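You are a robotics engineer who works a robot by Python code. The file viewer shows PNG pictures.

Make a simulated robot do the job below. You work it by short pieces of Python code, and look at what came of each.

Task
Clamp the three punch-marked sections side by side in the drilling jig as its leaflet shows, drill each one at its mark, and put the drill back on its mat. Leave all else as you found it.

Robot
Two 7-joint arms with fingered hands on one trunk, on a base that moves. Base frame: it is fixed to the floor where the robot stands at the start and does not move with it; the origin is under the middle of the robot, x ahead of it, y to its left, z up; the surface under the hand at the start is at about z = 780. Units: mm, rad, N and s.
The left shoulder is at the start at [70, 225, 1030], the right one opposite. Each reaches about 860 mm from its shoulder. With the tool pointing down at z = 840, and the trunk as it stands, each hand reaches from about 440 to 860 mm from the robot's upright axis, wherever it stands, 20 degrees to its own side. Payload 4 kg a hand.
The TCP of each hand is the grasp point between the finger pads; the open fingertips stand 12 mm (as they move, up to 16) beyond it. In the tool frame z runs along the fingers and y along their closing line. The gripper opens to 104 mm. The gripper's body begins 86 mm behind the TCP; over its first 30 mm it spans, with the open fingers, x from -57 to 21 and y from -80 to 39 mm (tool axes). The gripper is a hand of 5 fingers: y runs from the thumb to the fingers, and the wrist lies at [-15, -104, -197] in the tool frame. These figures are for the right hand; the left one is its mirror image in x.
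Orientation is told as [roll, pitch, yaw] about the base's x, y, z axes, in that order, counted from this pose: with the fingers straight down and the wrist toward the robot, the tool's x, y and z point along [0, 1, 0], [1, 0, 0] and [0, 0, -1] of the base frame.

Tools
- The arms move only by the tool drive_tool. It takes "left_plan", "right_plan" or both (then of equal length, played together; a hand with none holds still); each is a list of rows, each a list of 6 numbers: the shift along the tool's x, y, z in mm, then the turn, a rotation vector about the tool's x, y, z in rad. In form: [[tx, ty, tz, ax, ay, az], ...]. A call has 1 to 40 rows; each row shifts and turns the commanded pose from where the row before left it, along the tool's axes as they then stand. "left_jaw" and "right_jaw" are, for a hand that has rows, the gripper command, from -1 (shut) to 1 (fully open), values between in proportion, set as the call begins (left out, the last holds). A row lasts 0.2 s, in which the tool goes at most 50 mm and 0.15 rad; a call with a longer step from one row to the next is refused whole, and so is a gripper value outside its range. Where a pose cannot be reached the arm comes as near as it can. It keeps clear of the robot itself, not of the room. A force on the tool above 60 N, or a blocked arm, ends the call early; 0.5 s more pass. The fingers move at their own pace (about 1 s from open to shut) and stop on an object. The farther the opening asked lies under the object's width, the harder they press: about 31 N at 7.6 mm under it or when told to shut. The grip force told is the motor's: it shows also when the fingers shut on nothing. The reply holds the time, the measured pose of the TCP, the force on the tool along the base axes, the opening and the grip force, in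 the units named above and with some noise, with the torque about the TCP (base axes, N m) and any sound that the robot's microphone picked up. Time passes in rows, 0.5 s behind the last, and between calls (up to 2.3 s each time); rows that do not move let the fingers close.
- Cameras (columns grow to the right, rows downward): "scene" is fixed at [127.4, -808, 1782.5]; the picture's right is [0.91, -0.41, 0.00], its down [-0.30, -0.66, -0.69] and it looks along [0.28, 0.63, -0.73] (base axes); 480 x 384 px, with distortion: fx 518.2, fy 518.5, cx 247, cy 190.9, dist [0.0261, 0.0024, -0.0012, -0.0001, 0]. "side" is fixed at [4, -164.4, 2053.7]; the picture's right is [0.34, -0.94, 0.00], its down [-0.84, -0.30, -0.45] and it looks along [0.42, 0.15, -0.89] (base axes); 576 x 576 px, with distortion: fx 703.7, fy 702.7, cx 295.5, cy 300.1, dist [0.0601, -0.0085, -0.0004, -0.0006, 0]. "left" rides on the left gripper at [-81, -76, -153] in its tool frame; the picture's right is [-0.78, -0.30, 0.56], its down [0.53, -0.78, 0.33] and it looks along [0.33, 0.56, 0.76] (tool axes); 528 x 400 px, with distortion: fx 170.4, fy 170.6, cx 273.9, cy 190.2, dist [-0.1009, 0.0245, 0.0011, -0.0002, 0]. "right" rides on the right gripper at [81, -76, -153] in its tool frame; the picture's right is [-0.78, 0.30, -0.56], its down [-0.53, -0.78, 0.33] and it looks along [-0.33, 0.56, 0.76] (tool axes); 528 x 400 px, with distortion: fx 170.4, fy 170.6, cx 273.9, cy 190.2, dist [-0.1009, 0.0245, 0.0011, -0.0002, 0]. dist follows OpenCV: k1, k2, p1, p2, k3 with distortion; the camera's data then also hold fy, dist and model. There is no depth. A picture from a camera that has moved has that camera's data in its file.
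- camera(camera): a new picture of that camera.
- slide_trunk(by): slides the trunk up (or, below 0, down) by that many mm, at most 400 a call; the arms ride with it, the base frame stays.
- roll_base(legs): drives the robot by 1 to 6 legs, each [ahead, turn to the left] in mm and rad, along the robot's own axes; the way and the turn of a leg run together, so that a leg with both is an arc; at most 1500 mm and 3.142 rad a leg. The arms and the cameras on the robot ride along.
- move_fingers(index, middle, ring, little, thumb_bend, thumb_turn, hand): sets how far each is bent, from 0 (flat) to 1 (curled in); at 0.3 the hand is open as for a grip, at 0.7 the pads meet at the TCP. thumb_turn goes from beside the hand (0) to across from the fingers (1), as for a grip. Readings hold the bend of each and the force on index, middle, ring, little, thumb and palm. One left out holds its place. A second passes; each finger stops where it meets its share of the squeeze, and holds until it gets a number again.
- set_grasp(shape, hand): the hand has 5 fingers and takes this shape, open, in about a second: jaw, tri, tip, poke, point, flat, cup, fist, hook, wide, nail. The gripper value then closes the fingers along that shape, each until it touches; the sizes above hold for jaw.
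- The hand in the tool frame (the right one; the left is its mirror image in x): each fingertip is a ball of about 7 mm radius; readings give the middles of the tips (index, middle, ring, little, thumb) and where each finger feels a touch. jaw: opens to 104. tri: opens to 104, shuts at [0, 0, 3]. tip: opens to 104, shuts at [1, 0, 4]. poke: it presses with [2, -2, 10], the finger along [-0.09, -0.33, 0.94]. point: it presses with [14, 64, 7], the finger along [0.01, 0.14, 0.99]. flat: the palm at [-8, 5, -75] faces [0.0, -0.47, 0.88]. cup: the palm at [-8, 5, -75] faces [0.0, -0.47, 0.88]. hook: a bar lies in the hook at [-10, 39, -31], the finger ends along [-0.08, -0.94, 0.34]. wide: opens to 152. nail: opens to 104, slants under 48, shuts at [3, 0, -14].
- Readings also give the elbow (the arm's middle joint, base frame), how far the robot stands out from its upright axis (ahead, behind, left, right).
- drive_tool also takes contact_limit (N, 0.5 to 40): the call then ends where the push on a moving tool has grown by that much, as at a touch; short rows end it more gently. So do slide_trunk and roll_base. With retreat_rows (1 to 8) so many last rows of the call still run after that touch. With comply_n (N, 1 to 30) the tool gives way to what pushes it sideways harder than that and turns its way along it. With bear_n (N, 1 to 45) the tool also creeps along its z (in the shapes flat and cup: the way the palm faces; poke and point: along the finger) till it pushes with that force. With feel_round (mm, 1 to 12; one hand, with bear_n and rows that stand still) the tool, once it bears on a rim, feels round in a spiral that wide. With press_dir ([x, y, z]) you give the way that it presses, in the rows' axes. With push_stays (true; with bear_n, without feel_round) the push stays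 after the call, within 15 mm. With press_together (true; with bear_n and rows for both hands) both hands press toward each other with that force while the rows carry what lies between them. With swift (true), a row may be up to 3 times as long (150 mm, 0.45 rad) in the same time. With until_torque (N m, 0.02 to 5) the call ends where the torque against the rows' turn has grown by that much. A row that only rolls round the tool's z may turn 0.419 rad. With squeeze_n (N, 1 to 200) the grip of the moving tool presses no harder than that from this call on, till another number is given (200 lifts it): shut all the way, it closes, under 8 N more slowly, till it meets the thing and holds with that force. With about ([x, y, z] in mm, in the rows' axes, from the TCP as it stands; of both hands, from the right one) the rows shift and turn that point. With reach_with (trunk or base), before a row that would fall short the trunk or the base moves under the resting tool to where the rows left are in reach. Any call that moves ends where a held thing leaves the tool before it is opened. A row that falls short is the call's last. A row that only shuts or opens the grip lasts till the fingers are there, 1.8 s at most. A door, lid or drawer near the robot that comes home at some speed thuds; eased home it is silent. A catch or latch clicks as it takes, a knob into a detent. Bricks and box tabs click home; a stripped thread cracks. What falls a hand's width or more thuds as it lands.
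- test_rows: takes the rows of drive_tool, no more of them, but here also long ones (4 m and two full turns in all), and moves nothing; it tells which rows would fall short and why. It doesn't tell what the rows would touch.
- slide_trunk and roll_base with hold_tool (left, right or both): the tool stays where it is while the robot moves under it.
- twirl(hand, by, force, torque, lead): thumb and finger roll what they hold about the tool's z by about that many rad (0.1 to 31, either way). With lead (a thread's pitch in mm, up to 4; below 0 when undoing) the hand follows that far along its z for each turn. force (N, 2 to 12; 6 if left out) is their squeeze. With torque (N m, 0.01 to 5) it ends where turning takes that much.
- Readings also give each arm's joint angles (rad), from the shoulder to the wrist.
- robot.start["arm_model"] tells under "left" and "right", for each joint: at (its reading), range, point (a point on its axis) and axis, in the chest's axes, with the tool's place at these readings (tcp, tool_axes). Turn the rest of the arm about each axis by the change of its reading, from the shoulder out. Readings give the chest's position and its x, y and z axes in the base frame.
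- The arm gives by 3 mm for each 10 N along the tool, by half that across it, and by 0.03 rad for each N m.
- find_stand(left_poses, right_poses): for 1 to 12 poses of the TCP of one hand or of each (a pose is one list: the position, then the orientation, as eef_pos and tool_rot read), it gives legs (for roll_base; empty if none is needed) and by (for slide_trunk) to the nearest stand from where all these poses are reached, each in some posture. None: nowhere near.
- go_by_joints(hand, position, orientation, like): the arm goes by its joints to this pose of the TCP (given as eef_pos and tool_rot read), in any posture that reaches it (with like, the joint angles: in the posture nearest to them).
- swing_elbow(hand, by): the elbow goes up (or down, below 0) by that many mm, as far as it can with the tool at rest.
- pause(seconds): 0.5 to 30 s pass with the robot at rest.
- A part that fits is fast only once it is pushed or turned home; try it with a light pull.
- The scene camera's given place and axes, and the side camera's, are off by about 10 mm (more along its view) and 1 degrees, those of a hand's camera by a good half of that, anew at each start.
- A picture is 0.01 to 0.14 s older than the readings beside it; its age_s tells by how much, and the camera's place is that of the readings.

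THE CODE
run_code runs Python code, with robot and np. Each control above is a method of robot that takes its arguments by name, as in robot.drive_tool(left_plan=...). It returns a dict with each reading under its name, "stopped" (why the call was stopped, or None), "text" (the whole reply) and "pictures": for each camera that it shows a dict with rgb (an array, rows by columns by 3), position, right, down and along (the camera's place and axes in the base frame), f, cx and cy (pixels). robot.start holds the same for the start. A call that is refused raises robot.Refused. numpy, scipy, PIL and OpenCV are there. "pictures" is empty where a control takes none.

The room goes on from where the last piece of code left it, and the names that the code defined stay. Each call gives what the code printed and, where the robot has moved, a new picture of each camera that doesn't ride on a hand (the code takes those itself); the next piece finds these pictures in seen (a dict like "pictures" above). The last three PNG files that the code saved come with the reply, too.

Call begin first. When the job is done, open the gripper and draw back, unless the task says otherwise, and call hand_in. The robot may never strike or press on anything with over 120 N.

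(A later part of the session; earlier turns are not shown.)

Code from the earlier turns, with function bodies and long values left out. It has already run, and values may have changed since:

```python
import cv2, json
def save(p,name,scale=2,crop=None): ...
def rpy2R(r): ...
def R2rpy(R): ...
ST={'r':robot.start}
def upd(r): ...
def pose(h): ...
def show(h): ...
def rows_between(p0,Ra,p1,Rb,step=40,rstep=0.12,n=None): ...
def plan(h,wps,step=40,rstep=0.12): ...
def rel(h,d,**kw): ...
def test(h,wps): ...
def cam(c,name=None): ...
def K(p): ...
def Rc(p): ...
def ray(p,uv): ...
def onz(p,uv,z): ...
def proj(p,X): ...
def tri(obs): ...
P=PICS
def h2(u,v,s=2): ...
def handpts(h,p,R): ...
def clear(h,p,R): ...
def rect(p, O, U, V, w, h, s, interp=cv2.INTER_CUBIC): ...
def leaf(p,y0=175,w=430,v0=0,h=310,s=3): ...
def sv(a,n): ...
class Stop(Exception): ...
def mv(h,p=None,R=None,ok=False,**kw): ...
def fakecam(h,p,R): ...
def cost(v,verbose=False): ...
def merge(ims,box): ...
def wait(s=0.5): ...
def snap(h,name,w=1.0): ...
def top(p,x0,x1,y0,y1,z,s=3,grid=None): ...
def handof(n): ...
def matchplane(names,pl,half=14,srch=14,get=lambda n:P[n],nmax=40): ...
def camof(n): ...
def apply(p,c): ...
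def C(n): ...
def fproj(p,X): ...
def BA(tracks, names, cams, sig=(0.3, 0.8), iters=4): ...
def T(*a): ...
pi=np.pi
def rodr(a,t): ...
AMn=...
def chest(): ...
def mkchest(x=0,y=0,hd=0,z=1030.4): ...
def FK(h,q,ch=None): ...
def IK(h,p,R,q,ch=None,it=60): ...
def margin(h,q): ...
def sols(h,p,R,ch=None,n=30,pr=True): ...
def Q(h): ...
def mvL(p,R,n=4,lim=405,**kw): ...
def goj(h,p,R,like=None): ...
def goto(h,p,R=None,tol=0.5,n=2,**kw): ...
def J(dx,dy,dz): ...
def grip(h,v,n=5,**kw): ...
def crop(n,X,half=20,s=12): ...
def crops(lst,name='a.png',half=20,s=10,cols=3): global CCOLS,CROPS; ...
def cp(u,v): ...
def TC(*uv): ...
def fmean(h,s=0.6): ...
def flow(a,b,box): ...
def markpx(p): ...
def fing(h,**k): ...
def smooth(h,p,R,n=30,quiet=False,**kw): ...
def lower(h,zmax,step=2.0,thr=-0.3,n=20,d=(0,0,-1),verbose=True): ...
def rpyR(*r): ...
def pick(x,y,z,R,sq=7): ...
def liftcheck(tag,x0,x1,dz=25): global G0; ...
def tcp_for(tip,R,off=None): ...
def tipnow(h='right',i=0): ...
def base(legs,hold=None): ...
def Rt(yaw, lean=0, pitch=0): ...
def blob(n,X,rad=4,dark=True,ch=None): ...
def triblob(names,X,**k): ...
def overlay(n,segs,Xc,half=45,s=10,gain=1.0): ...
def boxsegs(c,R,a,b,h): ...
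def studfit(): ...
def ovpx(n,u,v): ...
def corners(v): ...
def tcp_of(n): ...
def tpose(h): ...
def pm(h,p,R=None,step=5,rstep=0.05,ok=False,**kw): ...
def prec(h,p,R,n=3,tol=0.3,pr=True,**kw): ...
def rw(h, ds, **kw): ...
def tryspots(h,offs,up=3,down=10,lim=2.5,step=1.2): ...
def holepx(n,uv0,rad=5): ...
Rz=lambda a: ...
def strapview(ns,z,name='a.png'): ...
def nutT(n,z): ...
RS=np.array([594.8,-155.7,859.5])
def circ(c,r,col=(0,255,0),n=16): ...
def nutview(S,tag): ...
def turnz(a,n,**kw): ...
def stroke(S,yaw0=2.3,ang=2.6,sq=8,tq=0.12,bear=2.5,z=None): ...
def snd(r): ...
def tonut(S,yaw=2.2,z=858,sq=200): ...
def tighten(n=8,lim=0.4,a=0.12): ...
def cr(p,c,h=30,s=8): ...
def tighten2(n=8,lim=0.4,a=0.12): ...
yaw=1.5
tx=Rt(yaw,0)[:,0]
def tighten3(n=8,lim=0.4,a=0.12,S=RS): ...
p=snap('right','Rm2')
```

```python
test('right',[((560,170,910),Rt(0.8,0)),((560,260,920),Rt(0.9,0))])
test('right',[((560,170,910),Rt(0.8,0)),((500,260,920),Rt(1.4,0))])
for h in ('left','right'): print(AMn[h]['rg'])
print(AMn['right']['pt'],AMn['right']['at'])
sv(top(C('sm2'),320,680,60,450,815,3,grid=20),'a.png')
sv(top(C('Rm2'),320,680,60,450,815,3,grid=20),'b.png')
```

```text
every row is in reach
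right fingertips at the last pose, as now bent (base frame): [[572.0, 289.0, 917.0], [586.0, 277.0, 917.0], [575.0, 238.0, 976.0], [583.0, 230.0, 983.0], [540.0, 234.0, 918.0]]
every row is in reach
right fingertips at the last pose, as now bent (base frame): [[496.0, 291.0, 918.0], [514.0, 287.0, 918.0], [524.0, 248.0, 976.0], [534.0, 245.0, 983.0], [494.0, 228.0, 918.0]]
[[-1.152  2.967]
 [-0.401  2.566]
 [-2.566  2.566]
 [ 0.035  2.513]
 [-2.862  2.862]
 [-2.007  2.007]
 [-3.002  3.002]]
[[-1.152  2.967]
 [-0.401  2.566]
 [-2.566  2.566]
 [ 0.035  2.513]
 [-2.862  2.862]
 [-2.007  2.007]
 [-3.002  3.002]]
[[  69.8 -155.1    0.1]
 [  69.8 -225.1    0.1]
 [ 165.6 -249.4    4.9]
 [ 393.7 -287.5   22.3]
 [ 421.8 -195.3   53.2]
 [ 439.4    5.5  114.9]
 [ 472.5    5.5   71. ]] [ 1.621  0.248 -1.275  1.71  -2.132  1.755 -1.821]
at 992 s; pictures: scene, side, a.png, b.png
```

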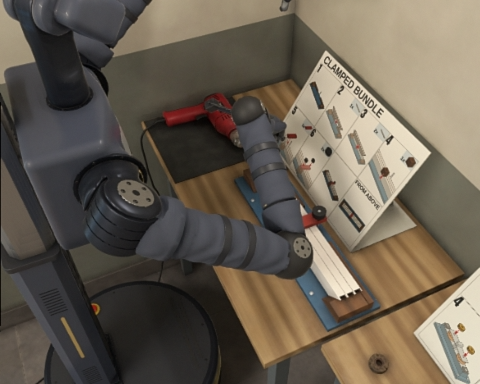

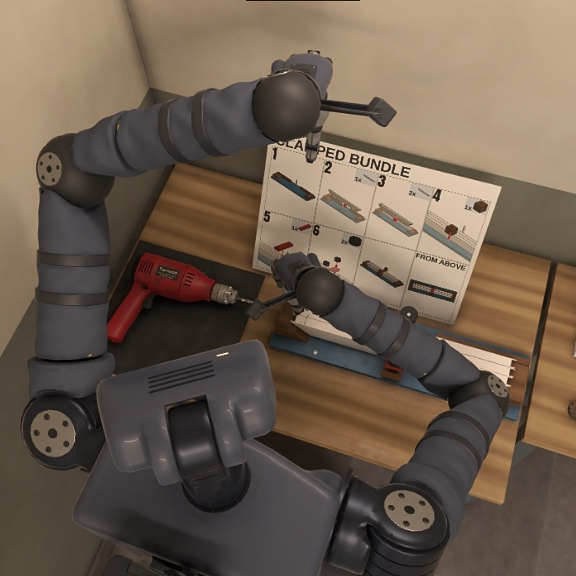

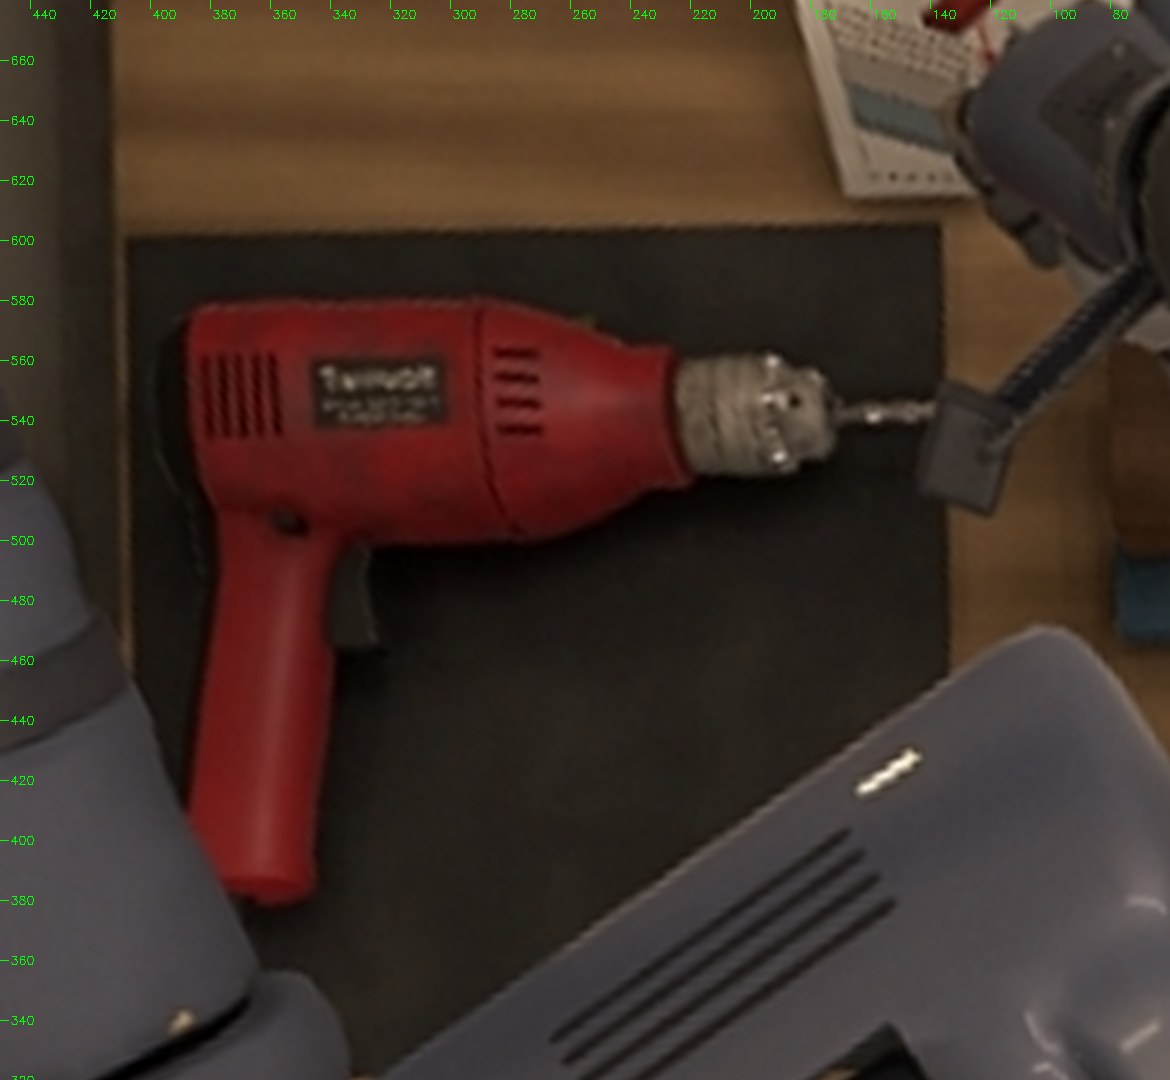

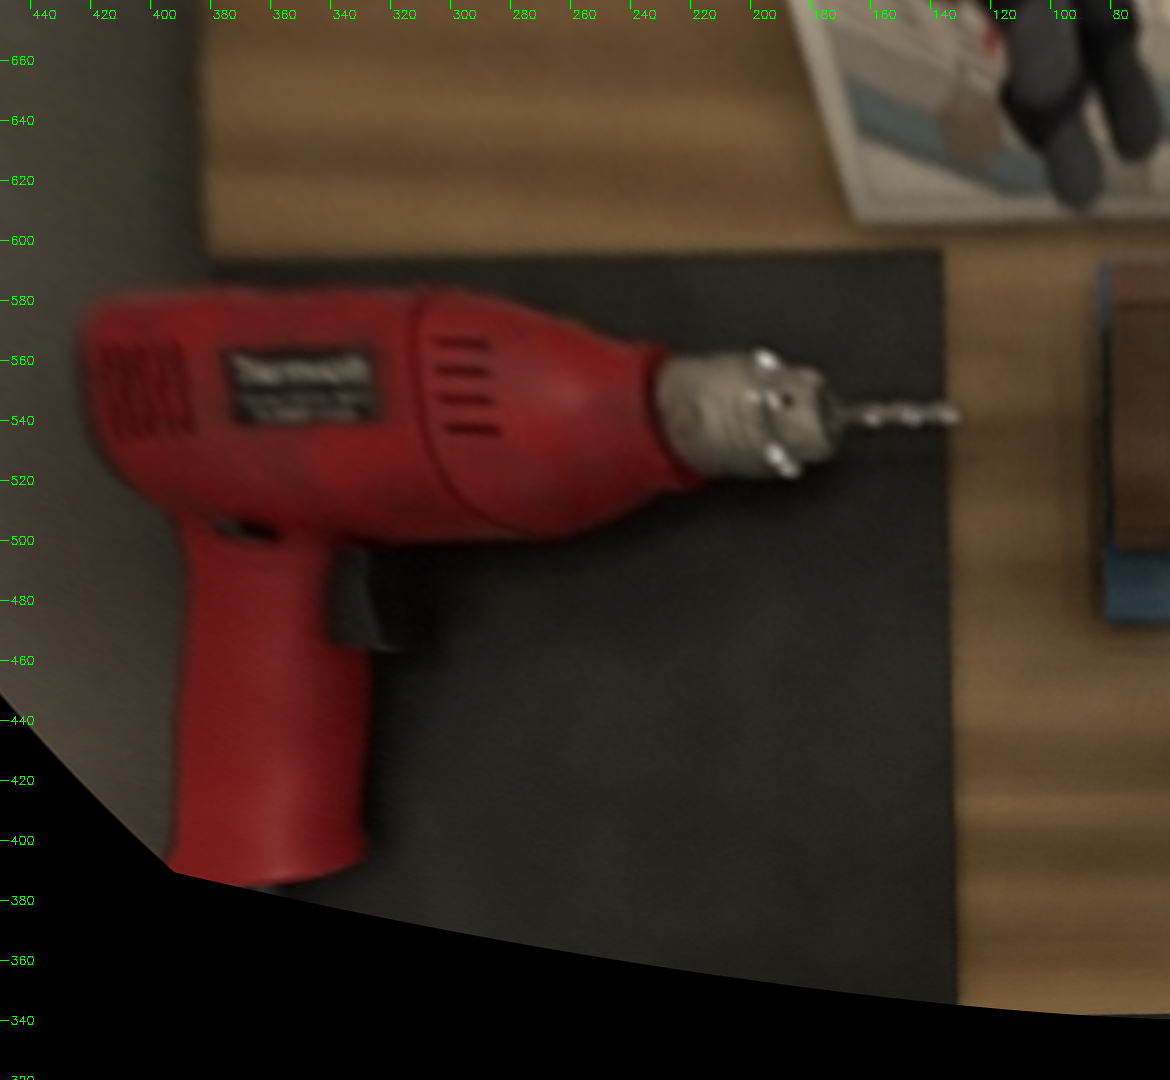

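```python
smooth('right',(560,170,915),Rt(0.8,0),n=12)
p=snap('right','Rd1'); save(p,'a.png',2); print(ST['r']['right_elbow'])
smooth('right',(560,270,925),Rt(0.9,0),n=12)
p=snap('right','Rd2'); save(p,'b.png',2); print(ST['r']['right_elbow'],Q('right'))
smooth('right',(500,280,925),Rt(1.4,0),n=12)
p=snap('right','Rd3'); save(p,'c.png',2); print(ST['r']['right_elbow'],Q('right'))
```

```text
right t 994.9 pos [560.0, 169.7, 916.0] rot [0.007, 0.004, 0.794] F [-0.7, -0.4, 0.2] T [0.02, 0.01, -0.03] gap 47.3 gf 0.0 ff [0.1, 0.0, 0.0, 0.0, 0.0, 0.1]
[456.2, -198.3, 989.5]
right t 999.0 pos [558.6, 269.6, 926.4] rot [0.0, -0.003, 0.906] F [0.2, 0.2, -0.1] T [0.0, 0.05, -0.03] gap 47.3 gf 0.0 ff [0.0, 0.0, 0.0, 0.0, 0.0, 0.1]
[477.9, -125.9, 1102.9] [ 1.482 -0.232 -1.496  1.312  1.058 -1.126  0.707]
right t 1002.6 pos [502.7, 278.4, 923.6] rot [-0.006, -0.001, 1.395] F [-0.3, -0.1, -0.3] T [0.0, 0.01, -0.03] gap 47.3 gf 0.1 ff [0.0, 0.0, 0.0, 0.1, 0.0, 0.1]
[477.2, -135.8, 1104.2] [ 1.477 -0.215 -1.499  1.365  1.332 -1.007  0.209]
at 1004 s; pictures: scene, side, a.png, b.png, c.png
```

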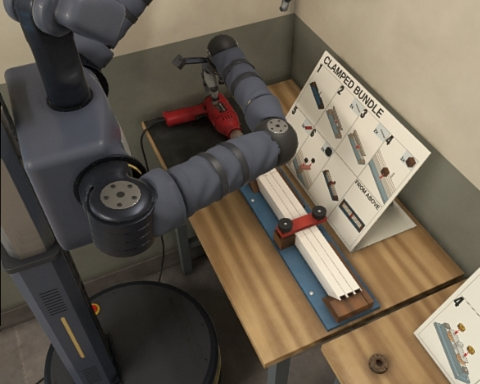

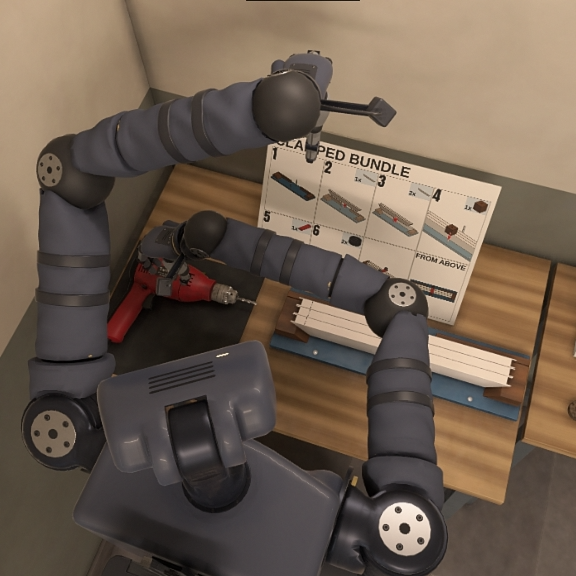

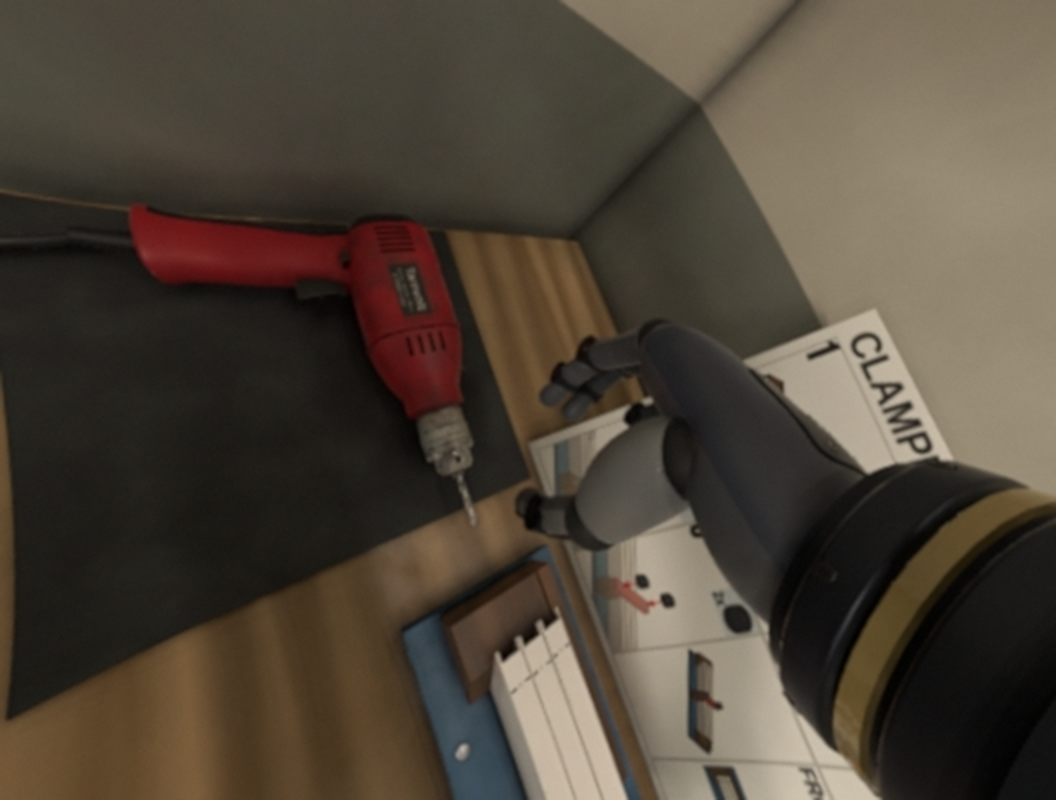

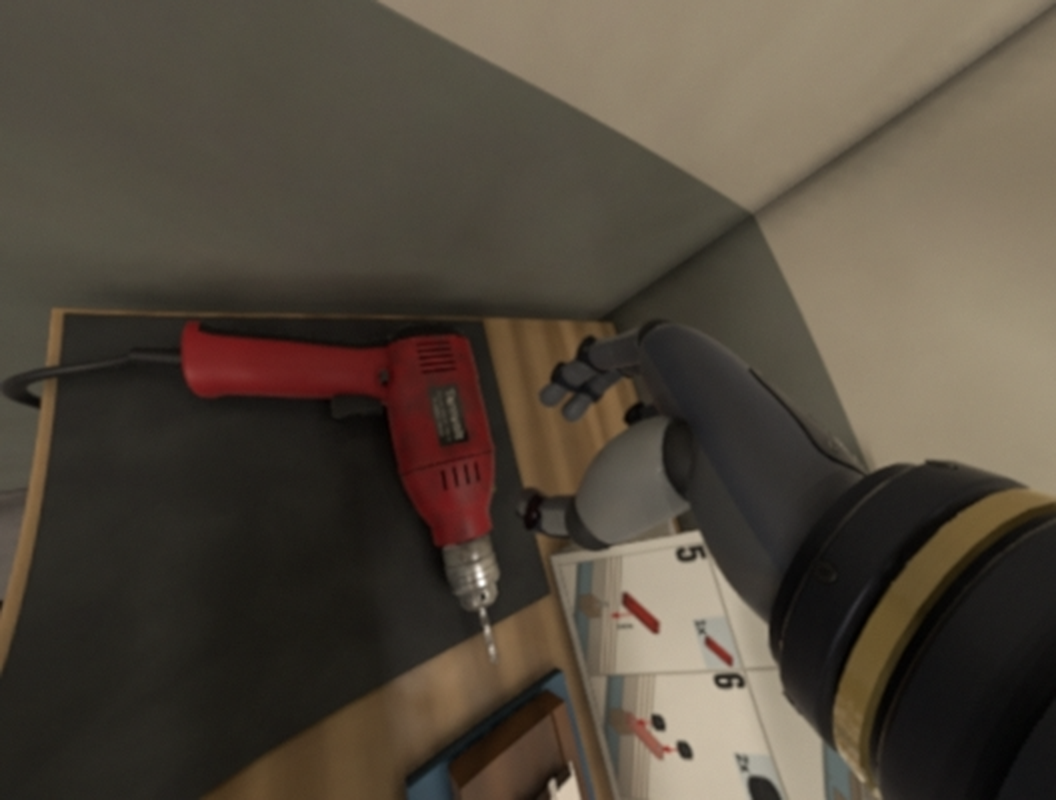

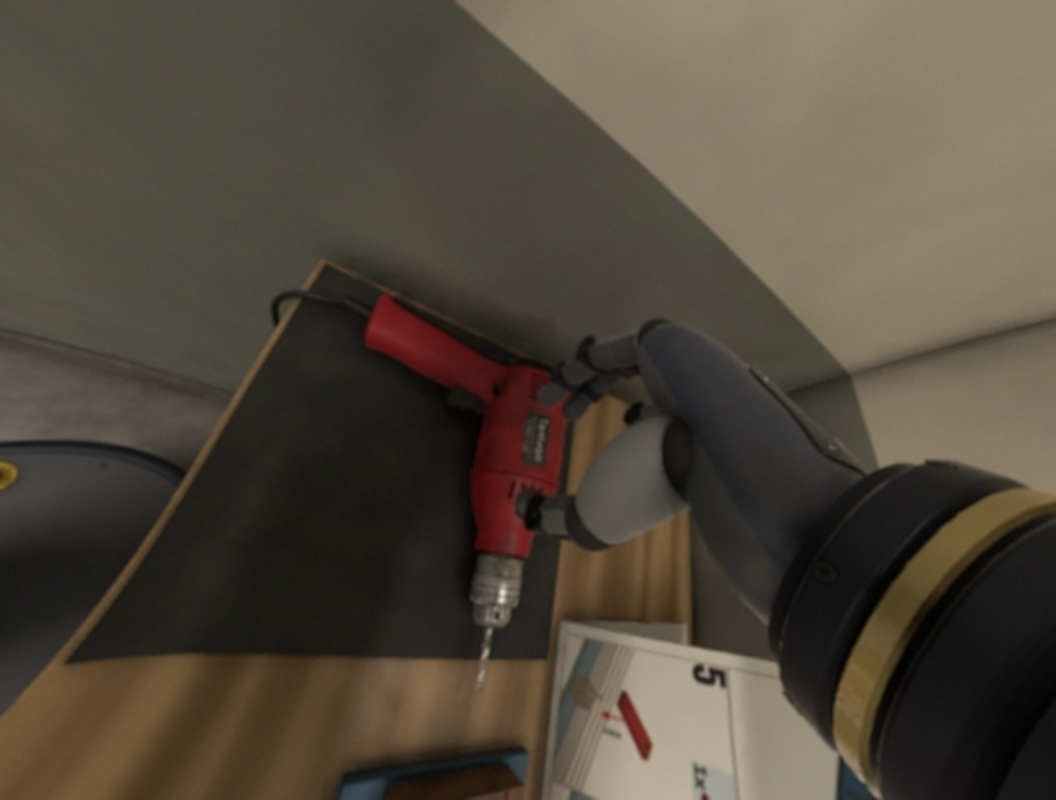

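```python
def gam(a,g=0.6): return np.clip((a/255.)**g*255*1.15,0,255).astype(np.uint8)
sv(gam(top(C('Rd2'),300,640,100,440,814,3,grid=20)),'a.png')
sv(gam(top(C('Rd3'),300,640,100,440,814,3,grid=20)),'b.png')
sv(gam(top(C('Rd1'),300,640,100,440,814,3,grid=20)),'c.png')
for n in ('Rd1','Rd2','Rd3'): print(C(n)['position'])
```

```text
[ 447.983  173.584 1070.79 ]
[ 446.611  260.491 1079.077]
[ 404.05   220.264 1076.767]
at 1004 s; pictures: a.png, b.png, c.png
```

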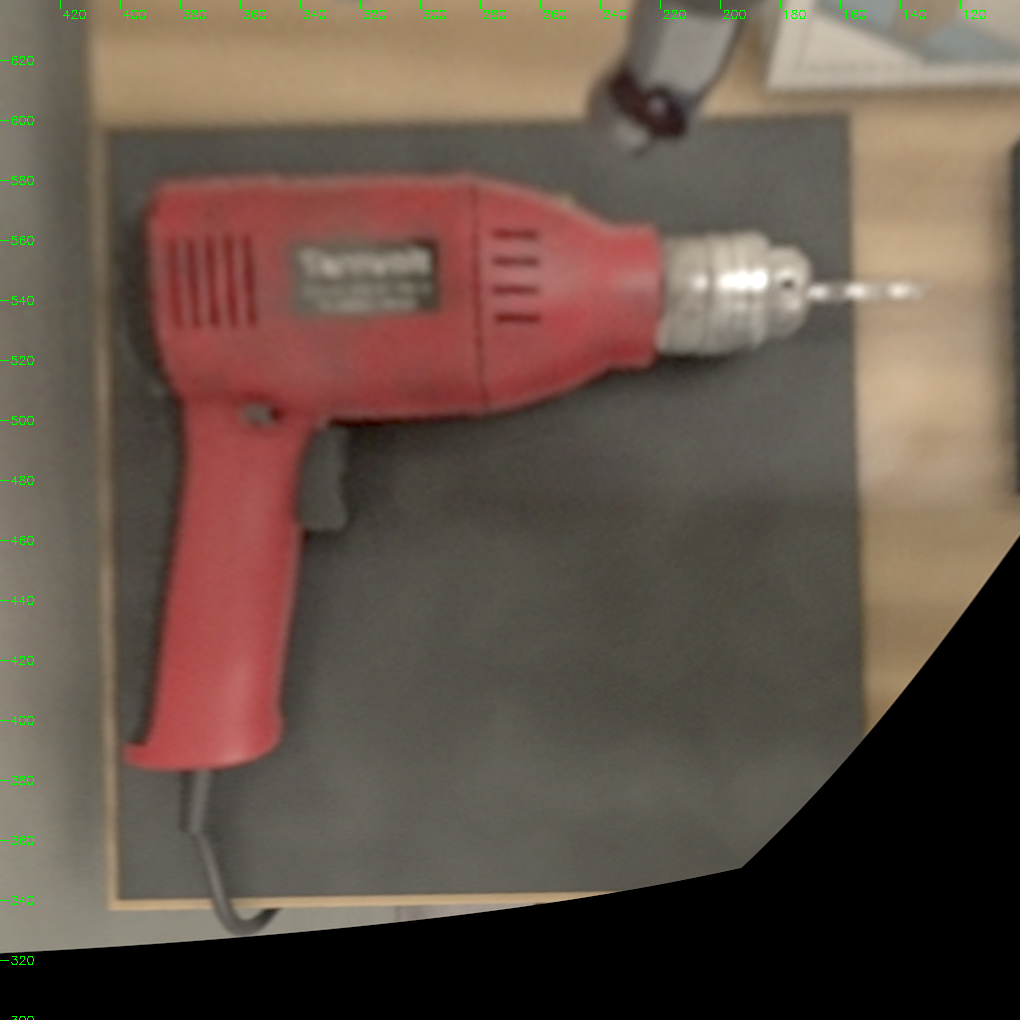

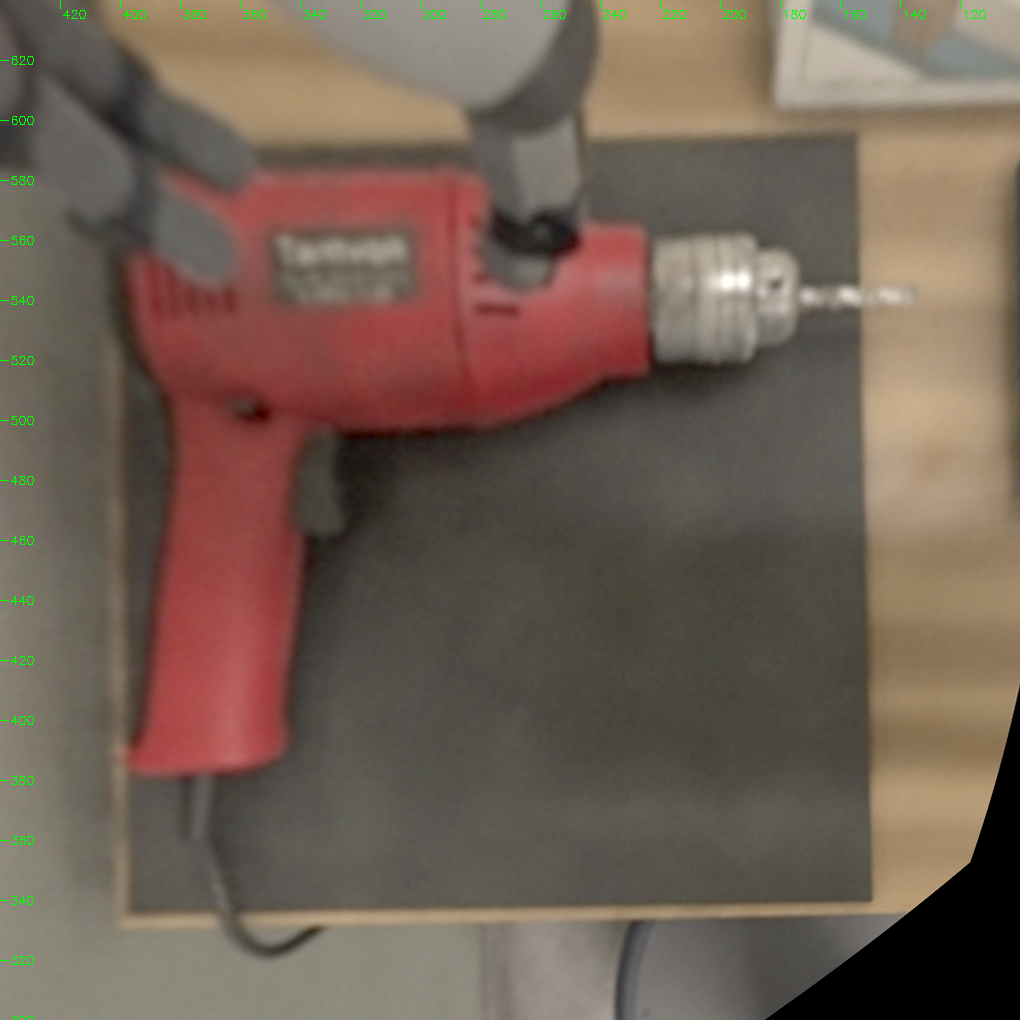

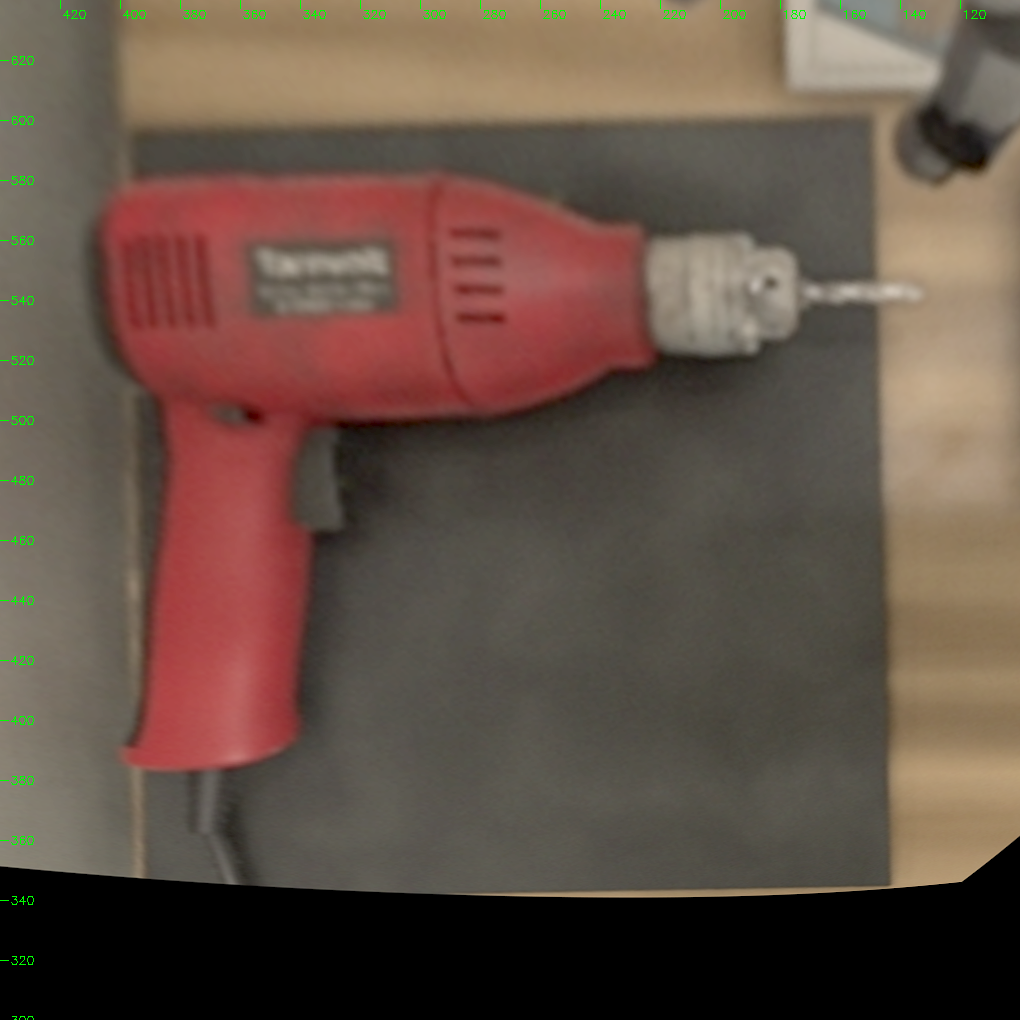

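```python
def Rdrill(psi):  # right tool axes when drilling; psi = heading of tool y (handle points the opposite way)
    y=np.array([np.cos(psi),np.sin(psi),0]); x=np.array([0,0,1.]); return np.c_[x,y,np.cross(x,y)]
def Rtrig(psi,az=0):  # left tool axes at the trigger
    z=np.array([np.cos(psi-pi/2+az),np.sin(psi-pi/2+az),0]); y=np.array([0,0,-1.]); return np.c_[np.cross(y,z),y,z]
M=np.array([550,25.5,832.])
def drillposes(psi,az=0,M=M):
    R=Rdrill(psi); pr=M+R@np.array([170,0,17.])
    pl=M+R@np.array([222,-76,0.]); return pr,R,pl,Rtrig(psi,az)
print(Rdrill(0),Rtrig(0))
np.random.seed(0)
for b in [(40,-130,0.6,1100),(90,-130,0.6,1100),(90,-100,0.5,1100)]:
    ch=mkchest(*b); print('==',b)
    print('grasp'); sols('right',(540,302,797),Rt(0,0),ch,n=25,pr=3)
    for psi in (0.3,0.6):
        pr,R,pl,RL=drillposes(psi)
        print('psi',psi,'right'); sols('right',pr,R,ch,n=20,pr=3)
        print('left'); sols('left',pl,RL,ch,n=20,pr=3)
```

```text
[[0. 1. 0.]
 [0. 0. 1.]
 [1. 0. 0.]] [[-1.  0.  0.]
 [-0.  0. -1.]
 [-0. -1.  0.]]
== (40, -130, 0.6, 1100)
grasp
[ 1.42 -0.25 -1.71  0.74 -2.24  1.45 -1.44] m0.16 elbow [ 425.  -18. 1050.] wrist [436. 287. 994.]
[ 1.28 -0.25 -1.39  0.75 -2.59  1.54 -1.54] m0.15 elbow [ 419.  -23. 1014.] wrist [435. 287. 994.]
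[ 1.22 -0.26 -1.25  0.74 -2.75  1.57 -1.6 ] m0.12 elbow [411. -23. 999.] wrist [436. 287. 994.]
psi 0.3 right
[ 0.34  1.13 -0.57  2.24 -0.01 -0.24  2.69] m0.28 elbow [ 445. -482.  964.] wrist [ 503. -178.  987.]
[ 1.26  1.3  -1.64  2.24  2.26  0.42  0.62] m0.28 elbow [ 485. -478. 1066.] wrist [ 503. -178.  987.]
[ 0.11  0.8  -0.18  2.24 -2.26  0.42 -1.54] m0.28 elbow [ 394. -444.  871.] wrist [ 503. -178.  987.]
left
[ 1.64  0.44 -1.48  1.72 -0.91  0.93 -0.75] m0.79 elbow [ 155.  368. 1123.] wrist [ 405.  187. 1158.]
[ 0.93 -0.06 -0.48  1.72 -1.76  1.81 -0.54] m0.20 elbow [213. 226. 917.] wrist [ 405.  187. 1158.]
[ 2.35  0.15 -2.42  1.72 -2.63 -0.75  1.34] m0.14 elbow [ 151.  262. 1321.] wrist [ 405.  187. 1158.]
psi 0.6 right
[ 1.01  1.28 -1.3   2.03  0.52  0.24  2.35] m0.48 elbow [ 482. -476. 1044.] wrist [ 566. -182.  987.]
[ 0.42  1.11 -0.56  2.03  2.36 -0.28  0.38] m0.48 elbow [ 454. -471.  963.] wrist [ 566. -182.  987.]
[ 1.49  1.28 -1.85  2.03  0.97  0.34  1.97] m0.48 elbow [ 494. -468. 1085.] wrist [ 566. -182.  987.]
left
[ 1.33  0.35 -1.12  1.92 -1.61  1.07 -0.07] m0.59 elbow [ 173.  348. 1034.] wrist [ 364.  137. 1158.]
[ 1.68  0.43 -1.51  1.92 -1.35  0.71 -0.11] m0.59 elbow [ 156.  367. 1135.] wrist [ 364.  137. 1158.]
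[ 2.15  0.34 -2.03  1.92 -0.56  0.32 -0.66] m0.53 elbow [ 141.  325. 1266.] wrist [ 364.  137. 1158.]
== (90, -130, 0.6, 1100)
grasp
[ 1.36 -0.25 -1.6   0.89  0.76 -1.59  1.78] m0.15 elbow [ 471.  -19. 1032.] wrist [436. 287. 994.]
[ 1.43 -0.26 -1.75  0.89  0.92 -1.53  1.84] m0.14 elbow [ 473.  -16. 1054.] wrist [436. 287. 994.]
[ 1.22 -0.26 -1.35  0.89 -2.67  1.67 -1.47] m0.14 elbow [460. -23. 997.] wrist [436. 287. 994.]
psi 0.3 right
[ 0.03 -0.04  0.21  2.39 -2.18  1.13 -2.18] m0.13 elbow [ 294. -254.  771.] wrist [ 503. -178.  987.]
[ 0.09 -0.25  0.33  2.39 -2.21  1.32 -2.33] m0.13 elbow [ 270. -186.  782.] wrist [ 503. -178.  987.]
[ 1.09  1.3  -1.52  2.39 -0.72 -0.53 -2.77] m0.13 elbow [ 530. -480. 1052.] wrist [ 503. -178.  987.]
left
[ 1.17  0.38 -0.9   1.92 -1.36  1.32 -0.44] m0.59 elbow [200. 350. 991.] wrist [ 405.  187. 1158.]
[ 1.32  0.47 -1.09  1.92 -1.24  1.16 -0.49] m0.59 elbow [ 188.  373. 1035.] wrist [ 405.  187. 1158.]
[ 1.19  0.39 -0.92  1.92 -1.35  1.31 -0.45] m0.59 elbow [199. 353. 995.] wrist [ 405.  187. 1158.]
psi 0.6 right
[ 0.18 -0.01  0.32  2.2  -1.86  1.39 -2.33] m0.31 elbow [ 341. -233.  779.] wrist [ 566. -182.  987.]
[ 1.69  1.28 -2.12  2.2  -1.71 -0.37 -1.66] m0.31 elbow [ 543. -469. 1103.] wrist [ 566. -182.  987.]
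[ 0.22  1.04 -0.39  2.2   1.82 -0.27  0.85] m0.31 elbow [ 479. -476.  934.] wrist [ 566. -182.  987.]
left
[ 0.96  0.17 -0.71  2.11 -1.84  1.52 -0.04] m0.40 elbow [225. 286. 924.] wrist [ 364.  137. 1158.]
[ 1.25  0.41 -1.04  2.11 -1.66  1.14  0.04] m0.40 elbow [ 201.  358. 1014.] wrist [ 364.  137. 1158.]
[ 1.97  0.51 -1.8   2.11 -1.2   0.45 -0.1 ] m0.40 elbow [ 165.  370. 1212.] wrist [ 364.  137. 1158.]
== (90, -100, 0.5, 1100)
grasp
[ 1.4  -0.29 -1.7   0.94  0.86 -1.55  1.82] m0.11 elbow [ 472.  -17. 1046.] wrist [436. 287. 994.]
[ 1.15 -0.31 -1.28  0.94  0.35 -1.7   1.6 ] m0.09 elbow [451. -23. 980.] wrist [436. 287. 994.]
[ 1.05 -0.35 -1.1   0.95  0.13 -1.72  1.49] m0.05 elbow [431. -21. 956.] wrist [436. 287. 994.]
psi 0.3 right
[ 0.02  0.44 -0.05  2.36 -2.14  0.74 -1.88] m0.16 elbow [ 350. -374.  802.] wrist [ 503. -178.  987.]
[ 1.78  1.18 -2.27  2.36 -0.96 -0.63 -2.4 ] m0.16 elbow [ 526. -459. 1116.] wrist [ 503. -178.  987.]
[ 1.85  1.15 -2.36  2.36 -0.97 -0.66 -2.36] m0.16 elbow [ 529. -454. 1127.] wrist [ 503. -178.  987.]
left
[ 1.    0.3  -0.69  2.04 -1.55  1.5  -0.29] m0.48 elbow [244. 339. 940.] wrist [ 405.  187. 1158.]
[ 1.05  0.36 -0.76  2.04 -1.51  1.41 -0.3 ] m0.48 elbow [239. 356. 958.] wrist [ 405.  187. 1158.]
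[ 1.14  0.44 -0.87  2.04 -1.44  1.3  -0.31] m0.48 elbow [231. 377. 984.] wrist [ 405.  187. 1158.]
psi 0.6 right
[ 0.22  0.85 -0.3   2.16 -1.37  0.5  -2.32] m0.35 elbow [ 436. -447.  888.] wrist [ 566. -182.  987.]
[ 0.92  1.24 -1.22  2.16  0.45  0.16  2.36] m0.35 elbow [ 497. -482. 1029.] wrist [ 566. -182.  987.]
[ 1.67  1.21 -2.08  2.16 -1.91 -0.37 -1.46] m0.35 elbow [ 520. -467. 1103.] wrist [ 566. -182.  987.]
left
[ 1.61  0.56 -1.4   2.2  -1.64  0.8   0.25] m0.31 elbow [ 221.  409. 1114.] wrist [ 364.  137. 1158.]
[ 2.27  0.46 -2.08  2.2  -1.14  0.19  0.02] m0.31 elbow [ 190.  360. 1287.] wrist [ 364.  137. 1158.]
[ 1.23  0.43 -1.01  2.2  -1.77  1.17  0.19] m0.31 elbow [ 241.  379. 1008.] wrist [ 363.  137. 1158.]
at 1004 s; pictures: none, as the robot has not moved
```

```python
smooth('right',(520,60,960),Rt(0.8,0),n=14)
smooth('right',(500,-200,1000),Rt(0.0,0),n=16)
print(Q('right'),ST['r']['right_elbow'])
p=snap('right','Rb1'); save(p,'a.png',2)
c=C('cm2')
for uv in [(0,384),(0,200),(0,120),(200,384)]: print(uv,onz(c,np.array(uv,float),0).round())
ims=[P[n]['rgb'] for n in ('r0','r1','l0','l1')]
sv(np.vstack([np.hstack(ims[:2]),np.hstack(ims[2:])]),'b.png')
```

```text
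right t 1006.9 pos [518.0, 61.5, 959.3] rot [0.007, 0.002, 0.808] F [0.8, 0.5, 0.6] T [0.04, 0.0, 0.01] gap 47.3 gf 0.0 ff [0.0, 0.1, 0.0, 0.0, 0.0, 0.0]
right t 1010.6 pos [499.6, -200.4, 999.4] rot [0.0, -0.001, -0.007] F [0.3, 0.5, -0.4] T [-0.02, -0.04, -0.05] gap 47.3 gf 0.1 ff [0.0, 0.0, 0.1, 0.0, 0.0, 0.0]
[ 1.655  1.114 -1.375  2.489  1.176 -1.576  1.354] [322.3, -514.6, 1151.3]
(0, 384) [-362.  212.    0.]
(0, 200) [-265. 1097.    0.]
(0, 120) [-199. 1685.    0.]
(200, 384) [267. -74.   0.]
at 1012 s; pictures: scene, side, a.png, b.png
```

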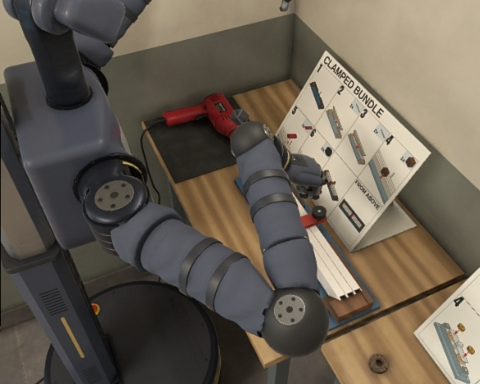

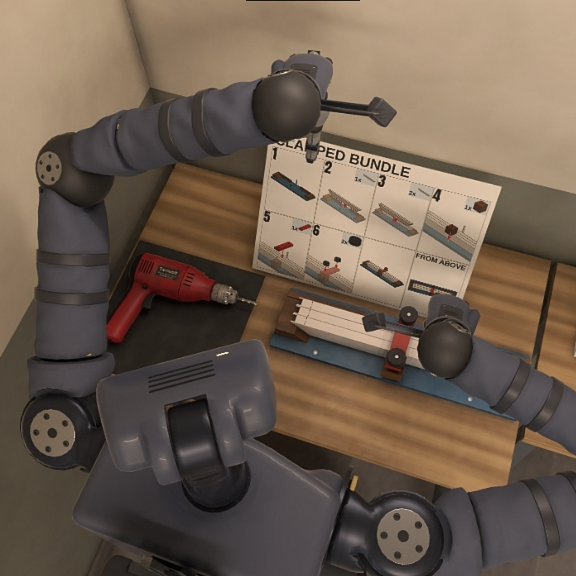

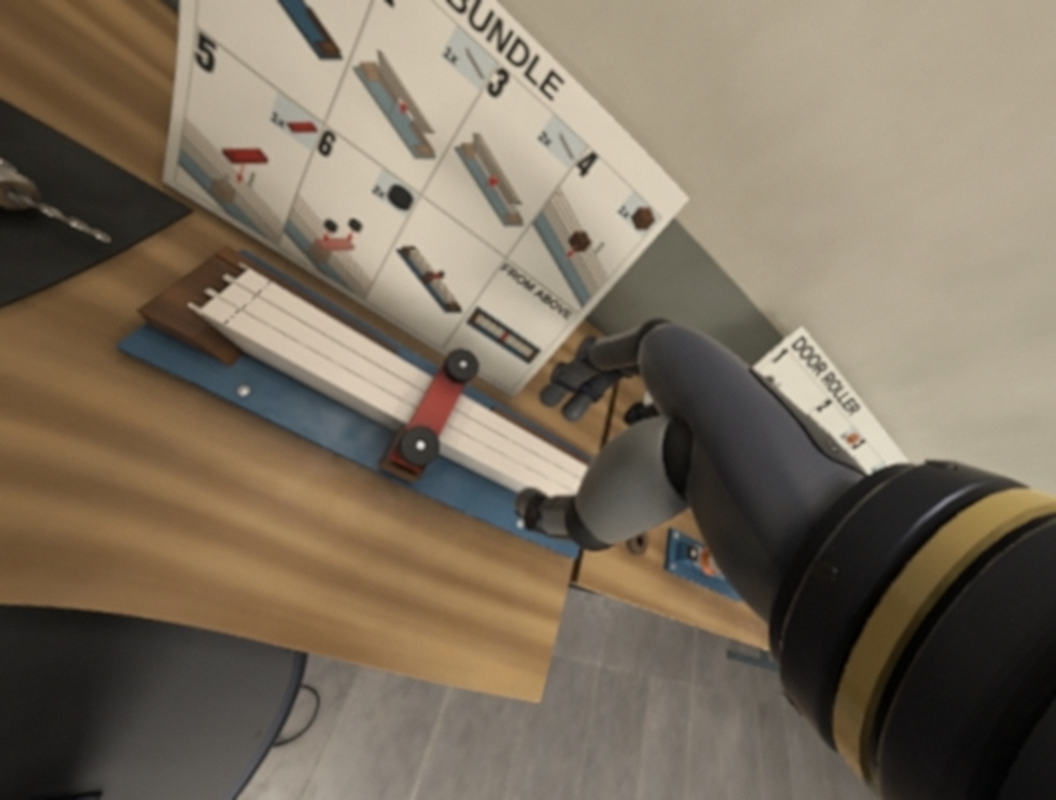

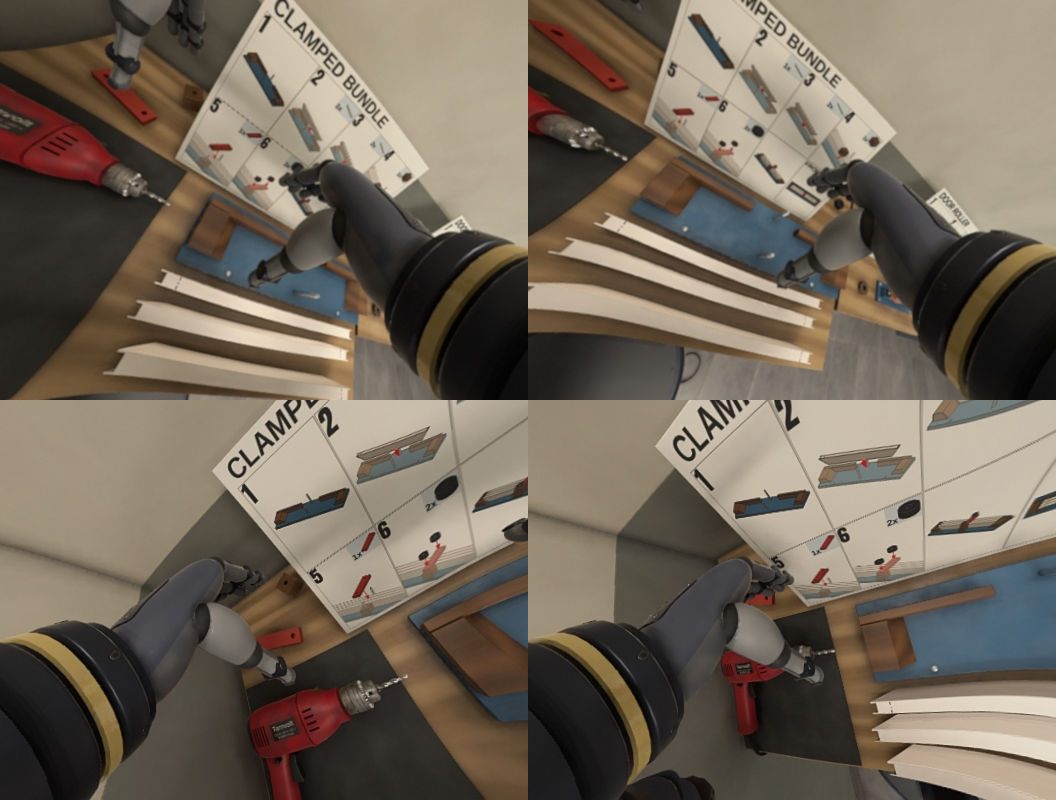

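```python
c=cam('scene','cb1')
sv(gam(cv2.resize(c['rgb'][90:384,60:330],None,fx=4,fy=4,interpolation=cv2.INTER_CUBIC),0.6),'a.png')
sv(np.hstack([gam(top(C(n),-300,600,-700,500,0,0.6,grid=100),0.6) for n in ('Rb1','Rn1')]),'b.png')
sv(np.hstack([gam(top(C(n),-300,600,-700,500,0,0.6,grid=100),0.6) for n in ('r1','Rd3')]),'c.png')
```

```text
at 1012 s; pictures: a.png, b.png, c.png
```

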